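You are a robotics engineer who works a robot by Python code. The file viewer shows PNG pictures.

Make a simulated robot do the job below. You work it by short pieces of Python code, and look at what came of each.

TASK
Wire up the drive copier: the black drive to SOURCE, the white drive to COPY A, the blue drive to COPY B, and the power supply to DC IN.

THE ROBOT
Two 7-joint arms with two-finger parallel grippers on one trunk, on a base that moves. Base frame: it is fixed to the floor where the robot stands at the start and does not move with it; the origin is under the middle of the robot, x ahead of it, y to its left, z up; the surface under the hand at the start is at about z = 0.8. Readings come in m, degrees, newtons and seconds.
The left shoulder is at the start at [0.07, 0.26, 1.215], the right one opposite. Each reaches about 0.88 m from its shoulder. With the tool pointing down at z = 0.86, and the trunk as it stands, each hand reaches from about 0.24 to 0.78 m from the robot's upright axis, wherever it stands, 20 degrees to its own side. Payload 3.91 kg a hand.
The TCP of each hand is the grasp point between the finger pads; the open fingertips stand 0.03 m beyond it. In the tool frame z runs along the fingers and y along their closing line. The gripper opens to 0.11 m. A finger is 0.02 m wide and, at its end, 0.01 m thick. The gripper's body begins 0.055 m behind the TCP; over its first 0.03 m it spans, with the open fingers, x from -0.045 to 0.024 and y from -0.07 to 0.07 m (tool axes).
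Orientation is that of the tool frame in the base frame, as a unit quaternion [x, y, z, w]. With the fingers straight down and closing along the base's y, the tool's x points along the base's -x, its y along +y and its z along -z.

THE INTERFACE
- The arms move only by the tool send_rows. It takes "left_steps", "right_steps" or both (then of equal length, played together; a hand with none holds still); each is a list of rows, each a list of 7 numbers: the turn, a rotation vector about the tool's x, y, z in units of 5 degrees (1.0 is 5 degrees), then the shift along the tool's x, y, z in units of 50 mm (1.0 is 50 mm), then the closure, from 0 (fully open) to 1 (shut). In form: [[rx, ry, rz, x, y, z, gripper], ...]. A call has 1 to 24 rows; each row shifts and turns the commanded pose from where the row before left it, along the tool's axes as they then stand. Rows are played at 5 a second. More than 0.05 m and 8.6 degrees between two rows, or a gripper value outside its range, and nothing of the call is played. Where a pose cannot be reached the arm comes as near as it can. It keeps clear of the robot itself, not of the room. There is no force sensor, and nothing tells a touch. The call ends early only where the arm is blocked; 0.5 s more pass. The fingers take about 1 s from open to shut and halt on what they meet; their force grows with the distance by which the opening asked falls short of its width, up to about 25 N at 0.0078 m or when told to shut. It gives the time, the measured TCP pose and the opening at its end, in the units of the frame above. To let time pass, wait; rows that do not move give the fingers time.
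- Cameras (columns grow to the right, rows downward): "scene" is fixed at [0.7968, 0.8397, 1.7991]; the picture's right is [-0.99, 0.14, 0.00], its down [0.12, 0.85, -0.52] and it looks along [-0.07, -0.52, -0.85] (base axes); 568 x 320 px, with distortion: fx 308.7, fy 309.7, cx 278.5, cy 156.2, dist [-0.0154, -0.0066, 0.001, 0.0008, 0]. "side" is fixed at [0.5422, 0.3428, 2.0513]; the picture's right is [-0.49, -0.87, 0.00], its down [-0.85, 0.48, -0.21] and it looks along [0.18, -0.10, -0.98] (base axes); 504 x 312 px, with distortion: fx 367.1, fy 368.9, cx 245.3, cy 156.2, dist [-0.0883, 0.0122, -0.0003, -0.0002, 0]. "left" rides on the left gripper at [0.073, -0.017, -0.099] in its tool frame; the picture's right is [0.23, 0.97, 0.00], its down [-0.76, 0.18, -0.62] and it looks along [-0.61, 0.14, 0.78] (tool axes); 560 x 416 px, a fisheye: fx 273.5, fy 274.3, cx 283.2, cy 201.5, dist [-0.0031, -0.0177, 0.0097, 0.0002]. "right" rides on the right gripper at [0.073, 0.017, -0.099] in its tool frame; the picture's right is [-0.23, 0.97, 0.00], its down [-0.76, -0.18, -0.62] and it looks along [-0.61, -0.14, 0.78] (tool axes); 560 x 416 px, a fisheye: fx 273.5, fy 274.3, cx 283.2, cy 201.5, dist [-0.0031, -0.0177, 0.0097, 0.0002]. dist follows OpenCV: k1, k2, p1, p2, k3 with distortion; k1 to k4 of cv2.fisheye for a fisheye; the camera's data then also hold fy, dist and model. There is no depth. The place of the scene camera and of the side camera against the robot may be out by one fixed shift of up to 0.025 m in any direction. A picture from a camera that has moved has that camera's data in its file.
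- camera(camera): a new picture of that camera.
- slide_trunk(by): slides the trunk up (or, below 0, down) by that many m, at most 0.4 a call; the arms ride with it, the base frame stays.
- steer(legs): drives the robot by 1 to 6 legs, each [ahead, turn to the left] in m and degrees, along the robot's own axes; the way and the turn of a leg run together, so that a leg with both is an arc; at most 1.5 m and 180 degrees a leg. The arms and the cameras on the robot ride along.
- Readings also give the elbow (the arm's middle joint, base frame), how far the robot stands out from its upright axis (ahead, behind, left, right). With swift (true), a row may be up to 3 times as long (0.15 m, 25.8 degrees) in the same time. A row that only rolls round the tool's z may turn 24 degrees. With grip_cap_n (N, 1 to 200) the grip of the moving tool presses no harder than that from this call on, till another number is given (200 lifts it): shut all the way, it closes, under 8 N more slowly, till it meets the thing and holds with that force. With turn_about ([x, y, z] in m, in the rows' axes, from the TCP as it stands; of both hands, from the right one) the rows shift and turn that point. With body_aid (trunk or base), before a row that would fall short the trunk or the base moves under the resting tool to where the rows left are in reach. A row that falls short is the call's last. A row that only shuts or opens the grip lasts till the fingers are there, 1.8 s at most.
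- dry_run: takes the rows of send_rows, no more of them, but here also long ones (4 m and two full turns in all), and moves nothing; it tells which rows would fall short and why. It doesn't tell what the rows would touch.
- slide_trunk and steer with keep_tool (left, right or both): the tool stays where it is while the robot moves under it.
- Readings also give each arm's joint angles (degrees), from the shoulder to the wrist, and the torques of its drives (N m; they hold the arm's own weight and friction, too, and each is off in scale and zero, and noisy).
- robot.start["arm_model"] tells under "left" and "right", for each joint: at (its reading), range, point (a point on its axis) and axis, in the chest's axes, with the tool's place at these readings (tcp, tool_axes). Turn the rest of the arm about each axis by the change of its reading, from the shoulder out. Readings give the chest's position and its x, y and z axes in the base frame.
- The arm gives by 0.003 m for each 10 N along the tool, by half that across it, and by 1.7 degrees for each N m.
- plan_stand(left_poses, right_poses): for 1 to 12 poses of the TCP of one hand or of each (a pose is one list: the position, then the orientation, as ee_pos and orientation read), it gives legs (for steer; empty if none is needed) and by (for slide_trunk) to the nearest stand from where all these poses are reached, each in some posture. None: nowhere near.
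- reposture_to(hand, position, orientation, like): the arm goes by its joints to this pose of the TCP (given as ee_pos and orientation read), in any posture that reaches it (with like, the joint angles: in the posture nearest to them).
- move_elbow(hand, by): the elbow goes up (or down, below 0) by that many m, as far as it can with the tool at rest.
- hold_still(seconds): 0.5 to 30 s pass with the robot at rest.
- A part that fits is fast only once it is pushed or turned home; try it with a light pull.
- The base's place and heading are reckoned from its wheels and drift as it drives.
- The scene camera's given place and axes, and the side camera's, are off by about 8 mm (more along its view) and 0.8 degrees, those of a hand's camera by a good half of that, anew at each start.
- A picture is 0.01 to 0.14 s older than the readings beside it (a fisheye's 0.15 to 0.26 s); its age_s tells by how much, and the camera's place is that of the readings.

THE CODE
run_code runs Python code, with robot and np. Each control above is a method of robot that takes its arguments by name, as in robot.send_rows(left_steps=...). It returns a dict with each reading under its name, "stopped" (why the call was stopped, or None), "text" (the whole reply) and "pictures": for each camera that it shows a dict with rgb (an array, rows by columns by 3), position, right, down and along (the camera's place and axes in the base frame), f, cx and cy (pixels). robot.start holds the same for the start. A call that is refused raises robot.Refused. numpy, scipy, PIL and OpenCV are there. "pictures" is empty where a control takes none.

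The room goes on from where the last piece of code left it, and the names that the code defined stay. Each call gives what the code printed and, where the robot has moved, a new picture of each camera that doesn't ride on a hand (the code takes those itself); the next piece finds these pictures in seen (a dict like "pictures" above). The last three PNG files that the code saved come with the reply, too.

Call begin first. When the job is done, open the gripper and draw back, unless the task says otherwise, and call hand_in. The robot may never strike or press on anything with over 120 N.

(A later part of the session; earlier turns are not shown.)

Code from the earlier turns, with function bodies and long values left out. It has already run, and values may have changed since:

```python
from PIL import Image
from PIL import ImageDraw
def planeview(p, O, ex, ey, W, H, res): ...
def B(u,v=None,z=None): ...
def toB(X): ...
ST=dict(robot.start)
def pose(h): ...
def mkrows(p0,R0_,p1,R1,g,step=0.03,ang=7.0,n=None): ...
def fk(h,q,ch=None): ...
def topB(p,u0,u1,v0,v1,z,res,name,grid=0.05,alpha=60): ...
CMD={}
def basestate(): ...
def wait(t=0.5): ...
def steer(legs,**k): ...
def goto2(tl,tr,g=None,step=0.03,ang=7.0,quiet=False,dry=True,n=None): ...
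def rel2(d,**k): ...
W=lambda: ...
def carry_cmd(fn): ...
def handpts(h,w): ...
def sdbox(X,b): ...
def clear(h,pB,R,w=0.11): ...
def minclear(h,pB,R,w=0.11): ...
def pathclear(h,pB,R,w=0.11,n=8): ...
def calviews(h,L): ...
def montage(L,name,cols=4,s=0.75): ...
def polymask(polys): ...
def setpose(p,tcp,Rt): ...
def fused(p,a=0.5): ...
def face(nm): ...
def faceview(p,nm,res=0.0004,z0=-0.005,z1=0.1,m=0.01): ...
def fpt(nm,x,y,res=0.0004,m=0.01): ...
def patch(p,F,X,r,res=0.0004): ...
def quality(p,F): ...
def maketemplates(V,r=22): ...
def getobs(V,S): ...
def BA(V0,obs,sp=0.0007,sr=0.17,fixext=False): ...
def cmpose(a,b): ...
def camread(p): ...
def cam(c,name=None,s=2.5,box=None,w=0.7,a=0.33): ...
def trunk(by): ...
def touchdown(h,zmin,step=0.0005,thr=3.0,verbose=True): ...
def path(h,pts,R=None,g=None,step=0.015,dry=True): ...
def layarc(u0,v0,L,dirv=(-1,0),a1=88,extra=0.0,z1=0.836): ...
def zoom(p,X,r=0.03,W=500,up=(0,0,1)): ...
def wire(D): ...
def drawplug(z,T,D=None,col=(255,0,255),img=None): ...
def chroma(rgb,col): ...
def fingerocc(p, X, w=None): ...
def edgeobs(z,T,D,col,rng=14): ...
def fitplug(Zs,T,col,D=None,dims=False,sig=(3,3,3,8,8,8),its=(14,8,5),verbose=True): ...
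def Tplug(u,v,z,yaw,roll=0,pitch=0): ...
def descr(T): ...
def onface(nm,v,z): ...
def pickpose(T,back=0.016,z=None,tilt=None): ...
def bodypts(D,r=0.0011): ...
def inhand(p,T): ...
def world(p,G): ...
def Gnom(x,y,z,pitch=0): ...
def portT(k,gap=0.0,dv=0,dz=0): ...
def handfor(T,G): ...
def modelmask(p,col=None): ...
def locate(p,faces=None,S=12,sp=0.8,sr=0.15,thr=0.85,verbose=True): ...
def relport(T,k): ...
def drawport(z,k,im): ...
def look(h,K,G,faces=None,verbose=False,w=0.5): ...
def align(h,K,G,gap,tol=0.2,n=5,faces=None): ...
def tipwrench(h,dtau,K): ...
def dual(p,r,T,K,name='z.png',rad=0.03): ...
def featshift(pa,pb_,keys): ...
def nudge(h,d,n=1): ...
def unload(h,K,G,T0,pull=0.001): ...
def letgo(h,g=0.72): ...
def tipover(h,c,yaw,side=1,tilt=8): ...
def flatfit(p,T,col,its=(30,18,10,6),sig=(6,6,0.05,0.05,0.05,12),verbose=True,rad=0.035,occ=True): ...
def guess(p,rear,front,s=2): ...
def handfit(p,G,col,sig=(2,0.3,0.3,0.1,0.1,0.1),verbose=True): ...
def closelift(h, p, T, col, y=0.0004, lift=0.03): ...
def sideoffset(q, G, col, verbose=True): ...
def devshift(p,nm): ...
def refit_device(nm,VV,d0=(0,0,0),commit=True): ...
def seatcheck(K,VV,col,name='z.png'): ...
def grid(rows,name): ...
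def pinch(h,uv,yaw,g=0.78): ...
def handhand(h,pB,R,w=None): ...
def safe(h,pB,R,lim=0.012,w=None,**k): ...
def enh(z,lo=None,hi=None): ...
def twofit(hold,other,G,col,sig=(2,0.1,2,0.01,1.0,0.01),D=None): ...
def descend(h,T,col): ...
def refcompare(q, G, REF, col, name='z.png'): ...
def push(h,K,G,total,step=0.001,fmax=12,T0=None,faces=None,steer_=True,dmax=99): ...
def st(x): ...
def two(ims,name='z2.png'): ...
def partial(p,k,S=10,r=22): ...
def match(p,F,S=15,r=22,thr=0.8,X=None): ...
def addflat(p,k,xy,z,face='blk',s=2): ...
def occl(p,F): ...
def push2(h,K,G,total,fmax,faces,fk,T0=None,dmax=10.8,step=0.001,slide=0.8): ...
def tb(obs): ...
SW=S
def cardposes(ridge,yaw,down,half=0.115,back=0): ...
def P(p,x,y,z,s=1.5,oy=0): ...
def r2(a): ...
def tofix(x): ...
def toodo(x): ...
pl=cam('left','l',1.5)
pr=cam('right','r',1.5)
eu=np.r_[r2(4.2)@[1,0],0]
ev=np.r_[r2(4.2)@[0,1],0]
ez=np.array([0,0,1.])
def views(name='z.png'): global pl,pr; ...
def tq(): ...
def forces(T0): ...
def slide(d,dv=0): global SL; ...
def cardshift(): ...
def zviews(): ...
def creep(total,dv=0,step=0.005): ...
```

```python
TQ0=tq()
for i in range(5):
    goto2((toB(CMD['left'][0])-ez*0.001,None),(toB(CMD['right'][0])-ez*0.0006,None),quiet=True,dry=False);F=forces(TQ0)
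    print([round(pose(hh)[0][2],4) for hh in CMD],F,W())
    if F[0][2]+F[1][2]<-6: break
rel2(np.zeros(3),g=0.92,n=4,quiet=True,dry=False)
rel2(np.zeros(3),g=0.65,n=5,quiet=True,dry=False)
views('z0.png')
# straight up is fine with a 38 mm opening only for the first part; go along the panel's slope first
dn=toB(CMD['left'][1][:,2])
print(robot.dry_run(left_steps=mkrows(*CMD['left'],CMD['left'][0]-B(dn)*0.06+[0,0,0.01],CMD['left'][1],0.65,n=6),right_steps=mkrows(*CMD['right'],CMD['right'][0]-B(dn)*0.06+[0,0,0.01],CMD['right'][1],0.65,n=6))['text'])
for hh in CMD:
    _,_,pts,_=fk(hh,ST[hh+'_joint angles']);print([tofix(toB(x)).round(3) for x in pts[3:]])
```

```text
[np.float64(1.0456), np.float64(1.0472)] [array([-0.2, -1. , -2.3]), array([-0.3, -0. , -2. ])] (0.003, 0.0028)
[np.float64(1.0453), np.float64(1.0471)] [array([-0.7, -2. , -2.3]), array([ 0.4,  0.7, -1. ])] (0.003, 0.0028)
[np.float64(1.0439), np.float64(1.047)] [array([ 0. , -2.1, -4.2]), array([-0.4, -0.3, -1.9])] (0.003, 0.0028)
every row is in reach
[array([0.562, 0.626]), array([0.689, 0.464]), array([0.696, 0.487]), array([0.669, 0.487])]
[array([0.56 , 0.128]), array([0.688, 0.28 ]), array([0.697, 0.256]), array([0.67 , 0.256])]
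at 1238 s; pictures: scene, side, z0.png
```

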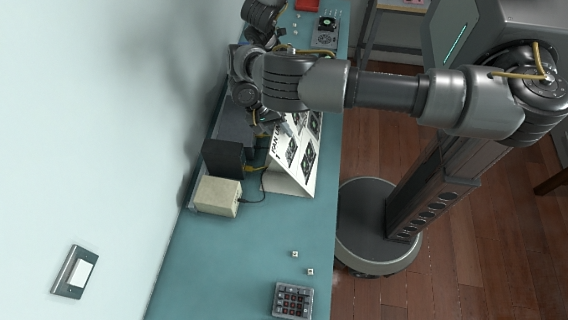

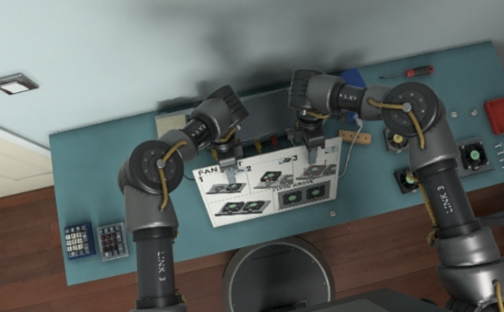

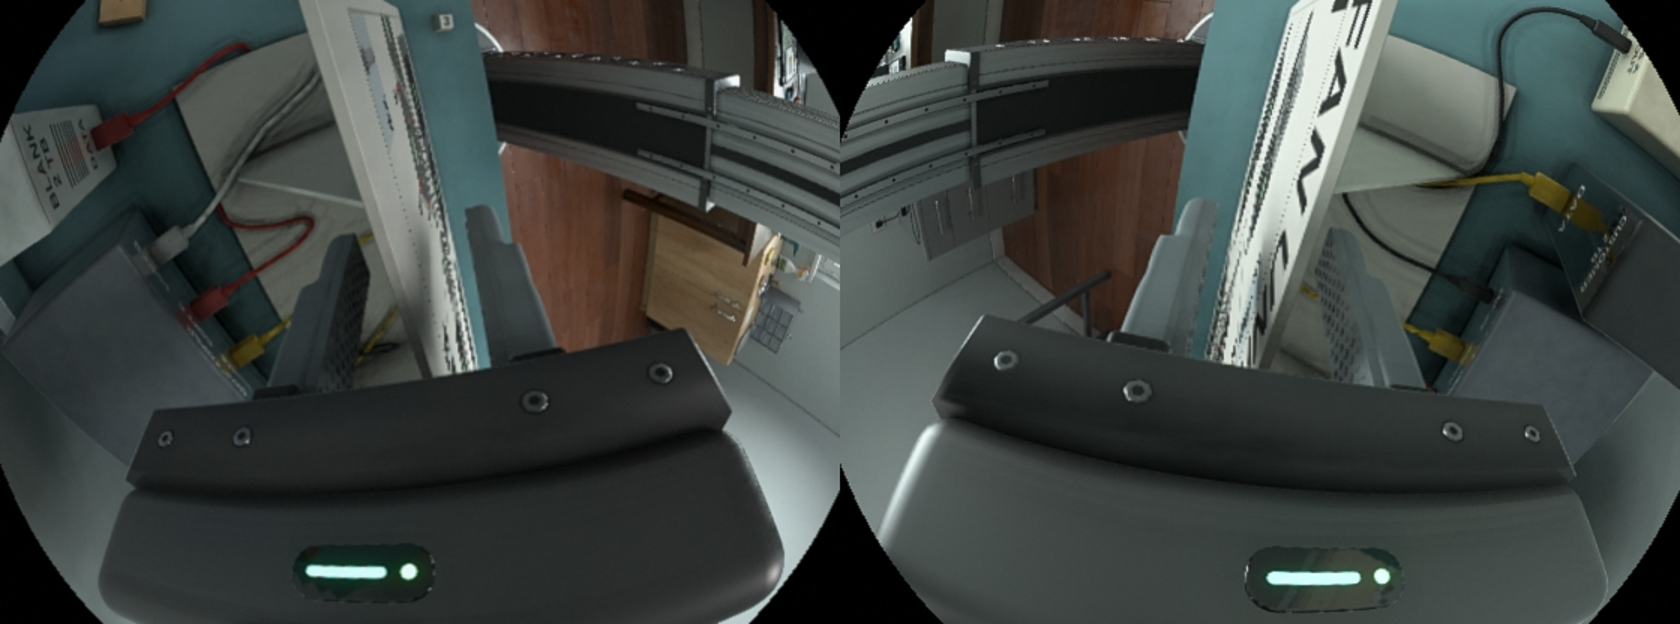

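```python
rel2(-dn*0.06+ez*0.01,step=0.012,quiet=True)
rel2(ez*0.06-eu*0.02,step=0.015,quiet=True)
views('z0.png')
rel2(-eu*0.12,step=0.02,quiet=True)
goto2((toB(CMD['left'][0])+ev*0.27-eu*0.02,None),(toB(CMD['right'][0])-ev*0.22-eu*0.02,None),g=0.3,step=0.025)
wait(1.0)
S=robot.camera(camera='side')['pictures']['side']
topB(S,0.34,0.90,-0.10,0.90,0.803,0.0008,'t1',0.05)
```

```text
left at [0.4744 0.7983 1.1619] err mm [-0.9 -2.9 -5.8] deg [0.07 0.02 0.31] w 0.077 q [114.2, 47.1, -129.2, 117.0, -78.1, 32.3, 61.4]
right at [0.5301 0.0811 1.1647] err mm [ 3.5 -1.9 -4.5] deg [0.37 0.08 0.23] w 0.0769 q [113.3, 45.2, -127.5, 116.3, -78.1, 33.1, 62.0]
at 1248 s; pictures: scene, side, z0.png, t1.png
```

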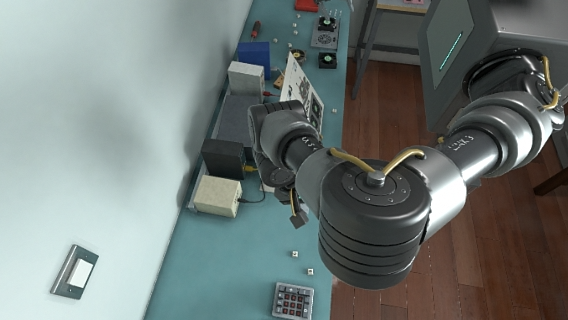

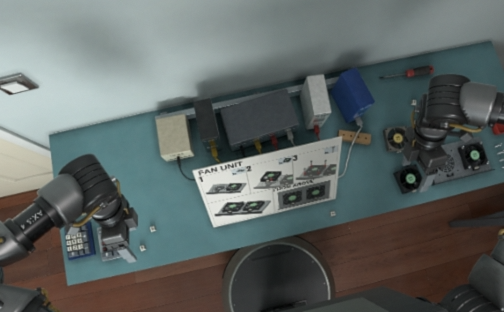

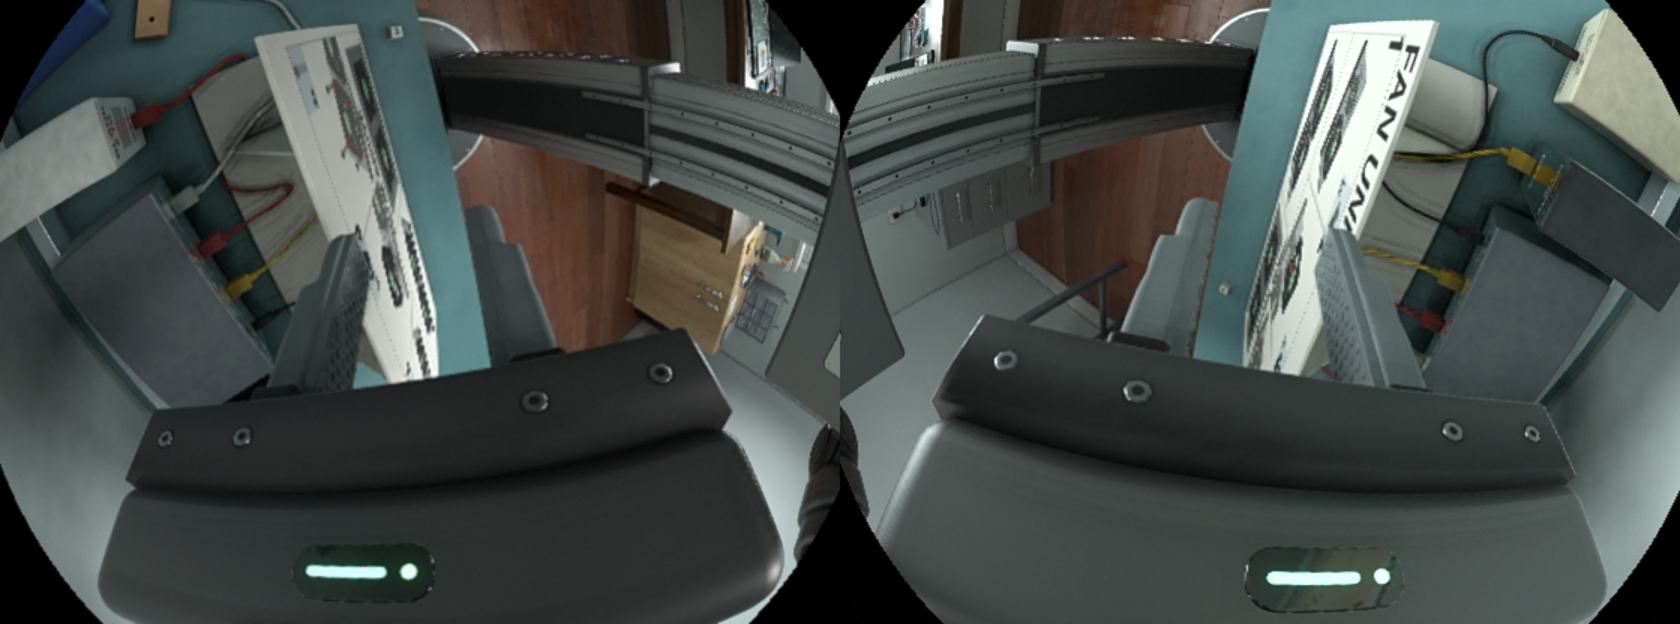

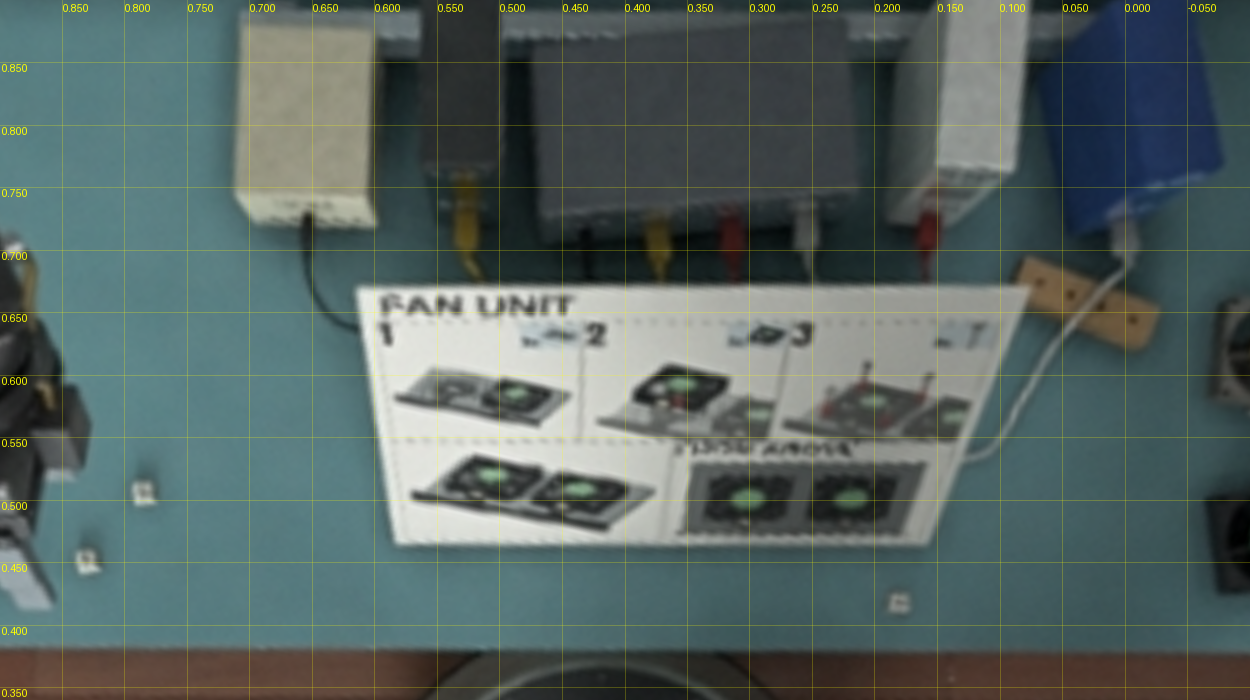

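```python
def topimg(p,u0,u1,v0,v1,z,res):
    return planeview(p,B([u1,v1,z]),-B([0,1,0]),-B([1,0,0]),int((v1-v0)/res),int((u1-u0)/res),res)
A_=topimg(SW,0.64,0.78,-0.03,0.70,0.849,0.0004);B_=topimg(S,0.64,0.78,-0.03,0.70,0.849,0.0004)
def st2(x): return (255*np.clip(x/np.percentile(x,97),0,1)**0.7).astype(np.uint8)
im=Image.fromarray(np.vstack([st2(A_),st2(B_)]));dr=ImageDraw.Draw(im,'RGBA')
for yy in range(0,700,25): dr.line([0,yy,1825,yy],fill=(255,255,0,50))
im.save('z.png')
def zz(p,box,s): return np.array(Image.fromarray(p['rgb']).crop(box).resize((int((box[2]-box[0])*s),int((box[3]-box[1])*s)),Image.BICUBIC))
Image.fromarray(st2(np.hstack([zz(pr,(40,30,220,240),4.5),zz(pl,(350,0,530,210),4.5)]))).save('z2.png')
```

```text
at 1248 s; pictures: z.png, z2.png
```

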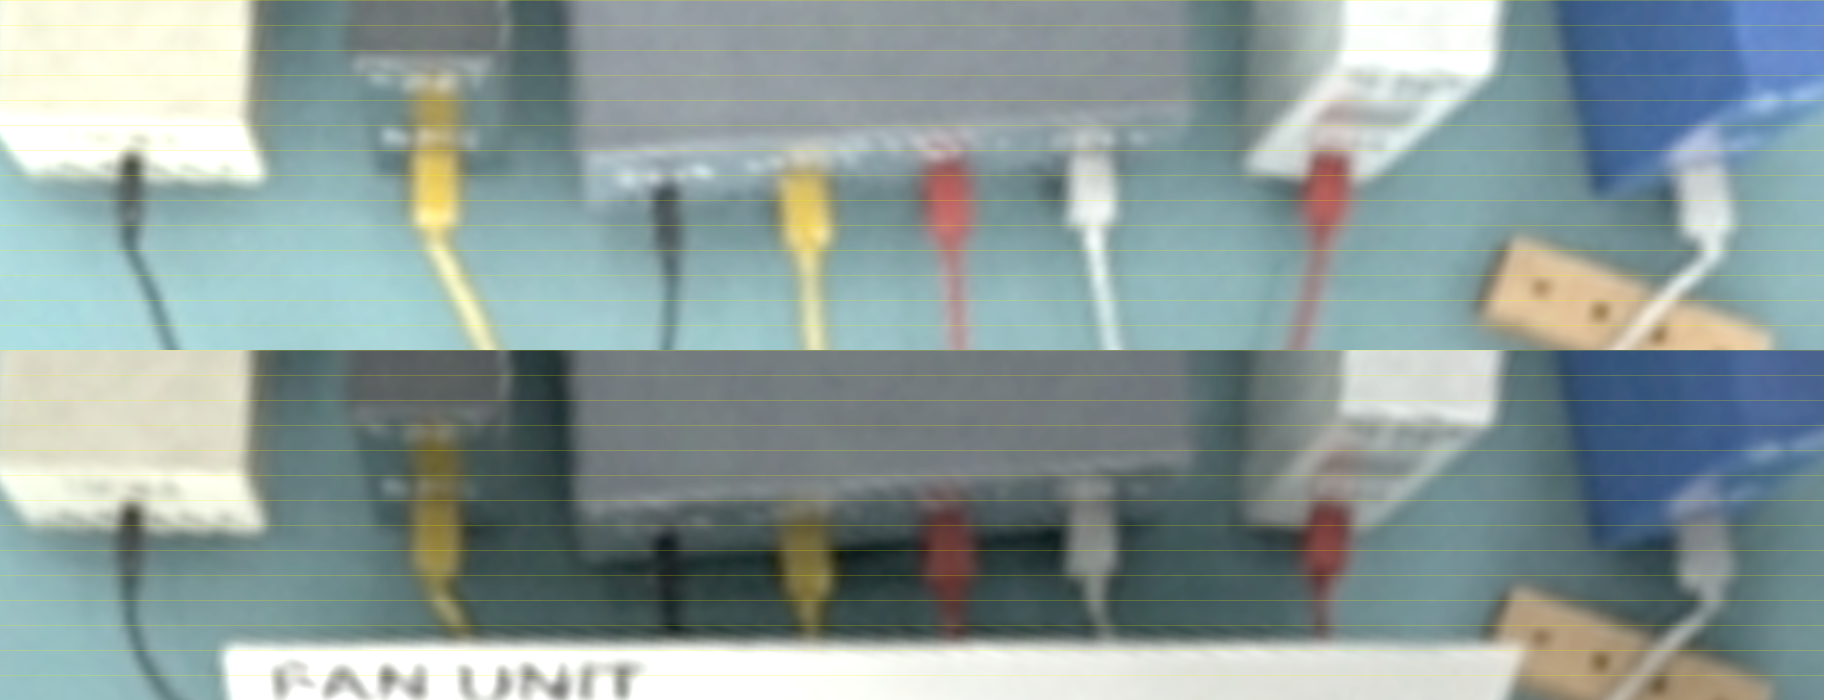

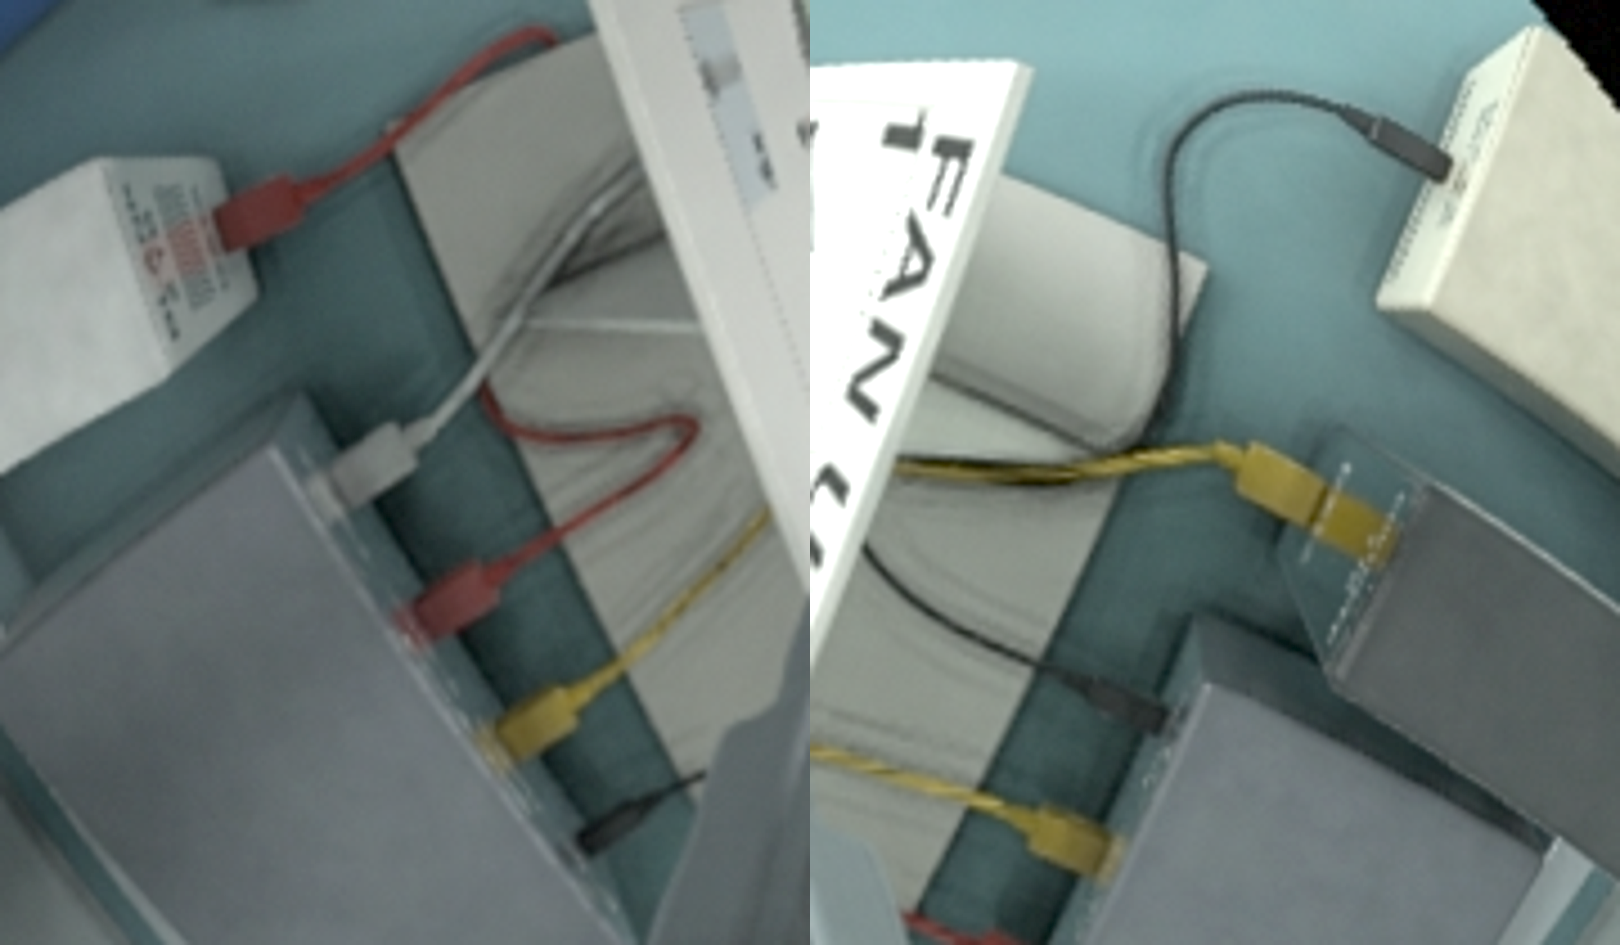

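```python
rel2(np.zeros(3),g=0.0,n=4,quiet=True,dry=False)
carry_cmd(lambda:steer([[-0.38,0]]));basestate()
wait(3.0)
S=robot.camera(camera='side')['pictures']['side'];C=robot.camera(camera='scene')['pictures']['scene']
S0_=robot.start['pictures']['side'];C0_=robot.start['pictures']['scene']
Image.fromarray(np.vstack([zz(S0_,(30,30,504,290),3.4),zz(S,(30,30,504,290),3.4)])).save('z.png')
Image.fromarray(np.hstack([zz(C0_,(140,0,380,320),3.4),zz(C,(140,0,380,320),3.4)])).save('z2.png')
print(W())
```

```text
base B [-0.2351  0.3819] head 4.200000000000001 chest [-0.2321  0.3838  1.4037]
(0.1099, 0.1097)
at 1255 s; pictures: scene, side, z.png, z2.png
```

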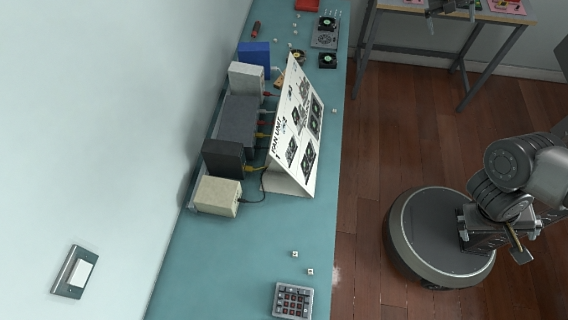

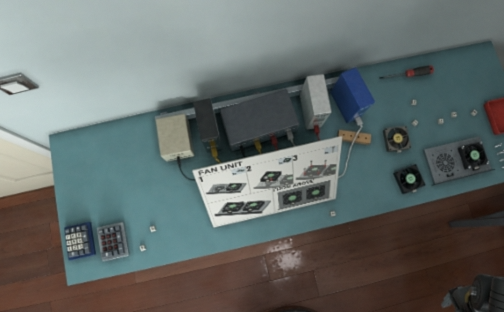

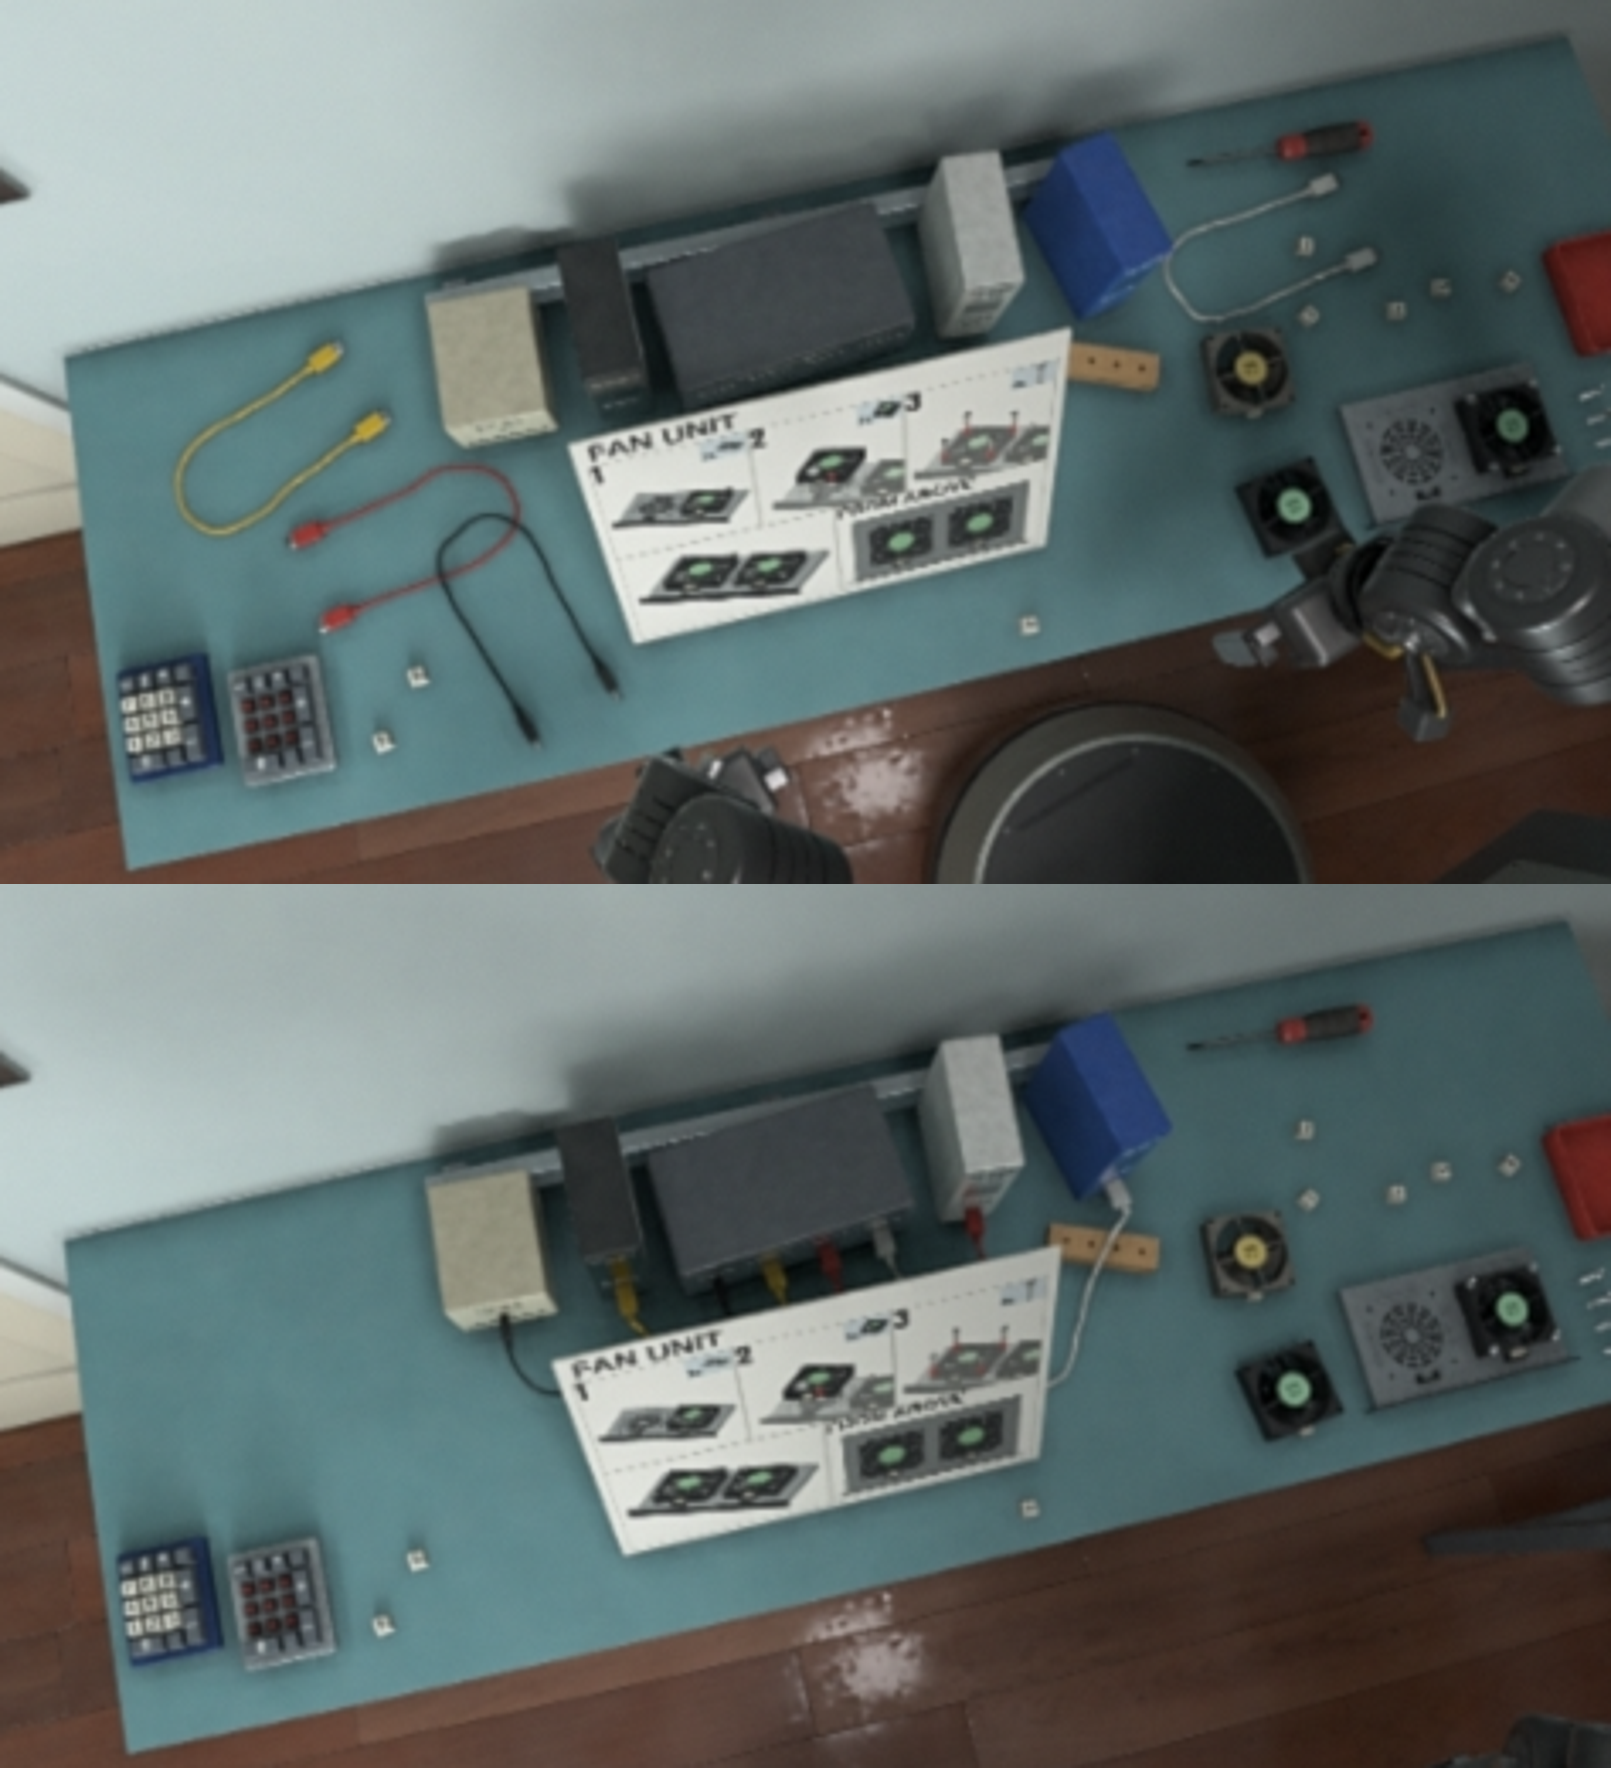

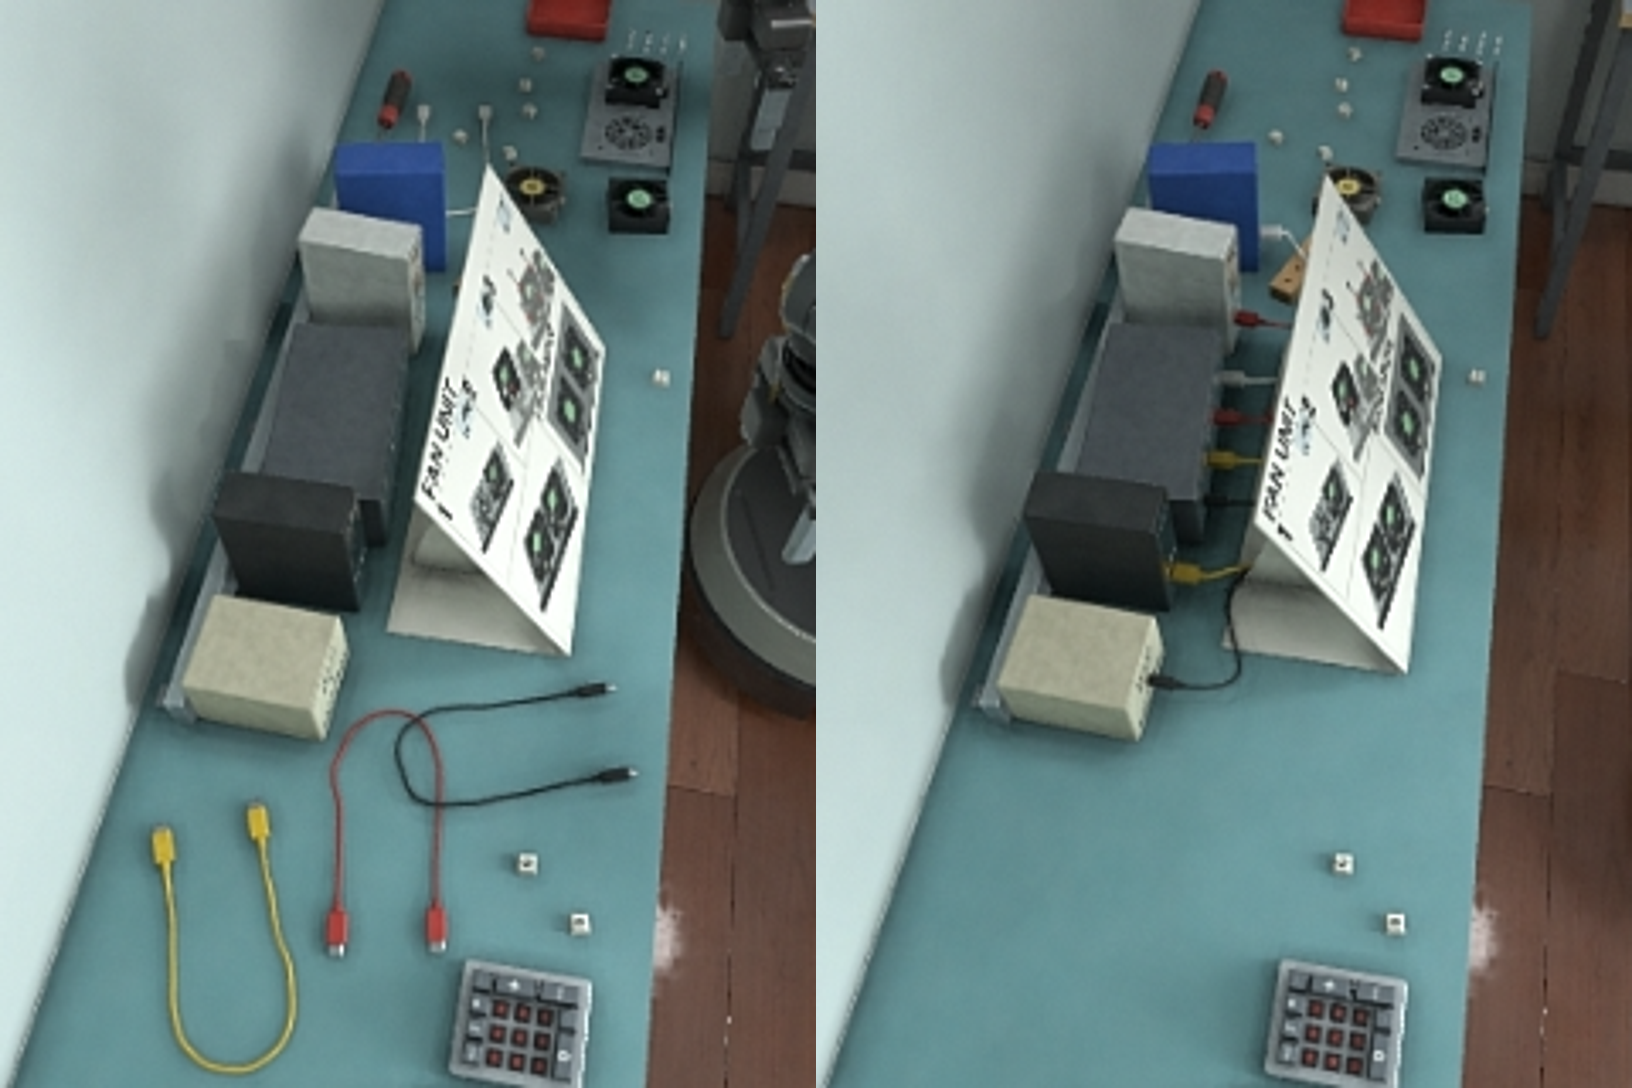

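Request:
hand_in()

```text
Handed in.
```

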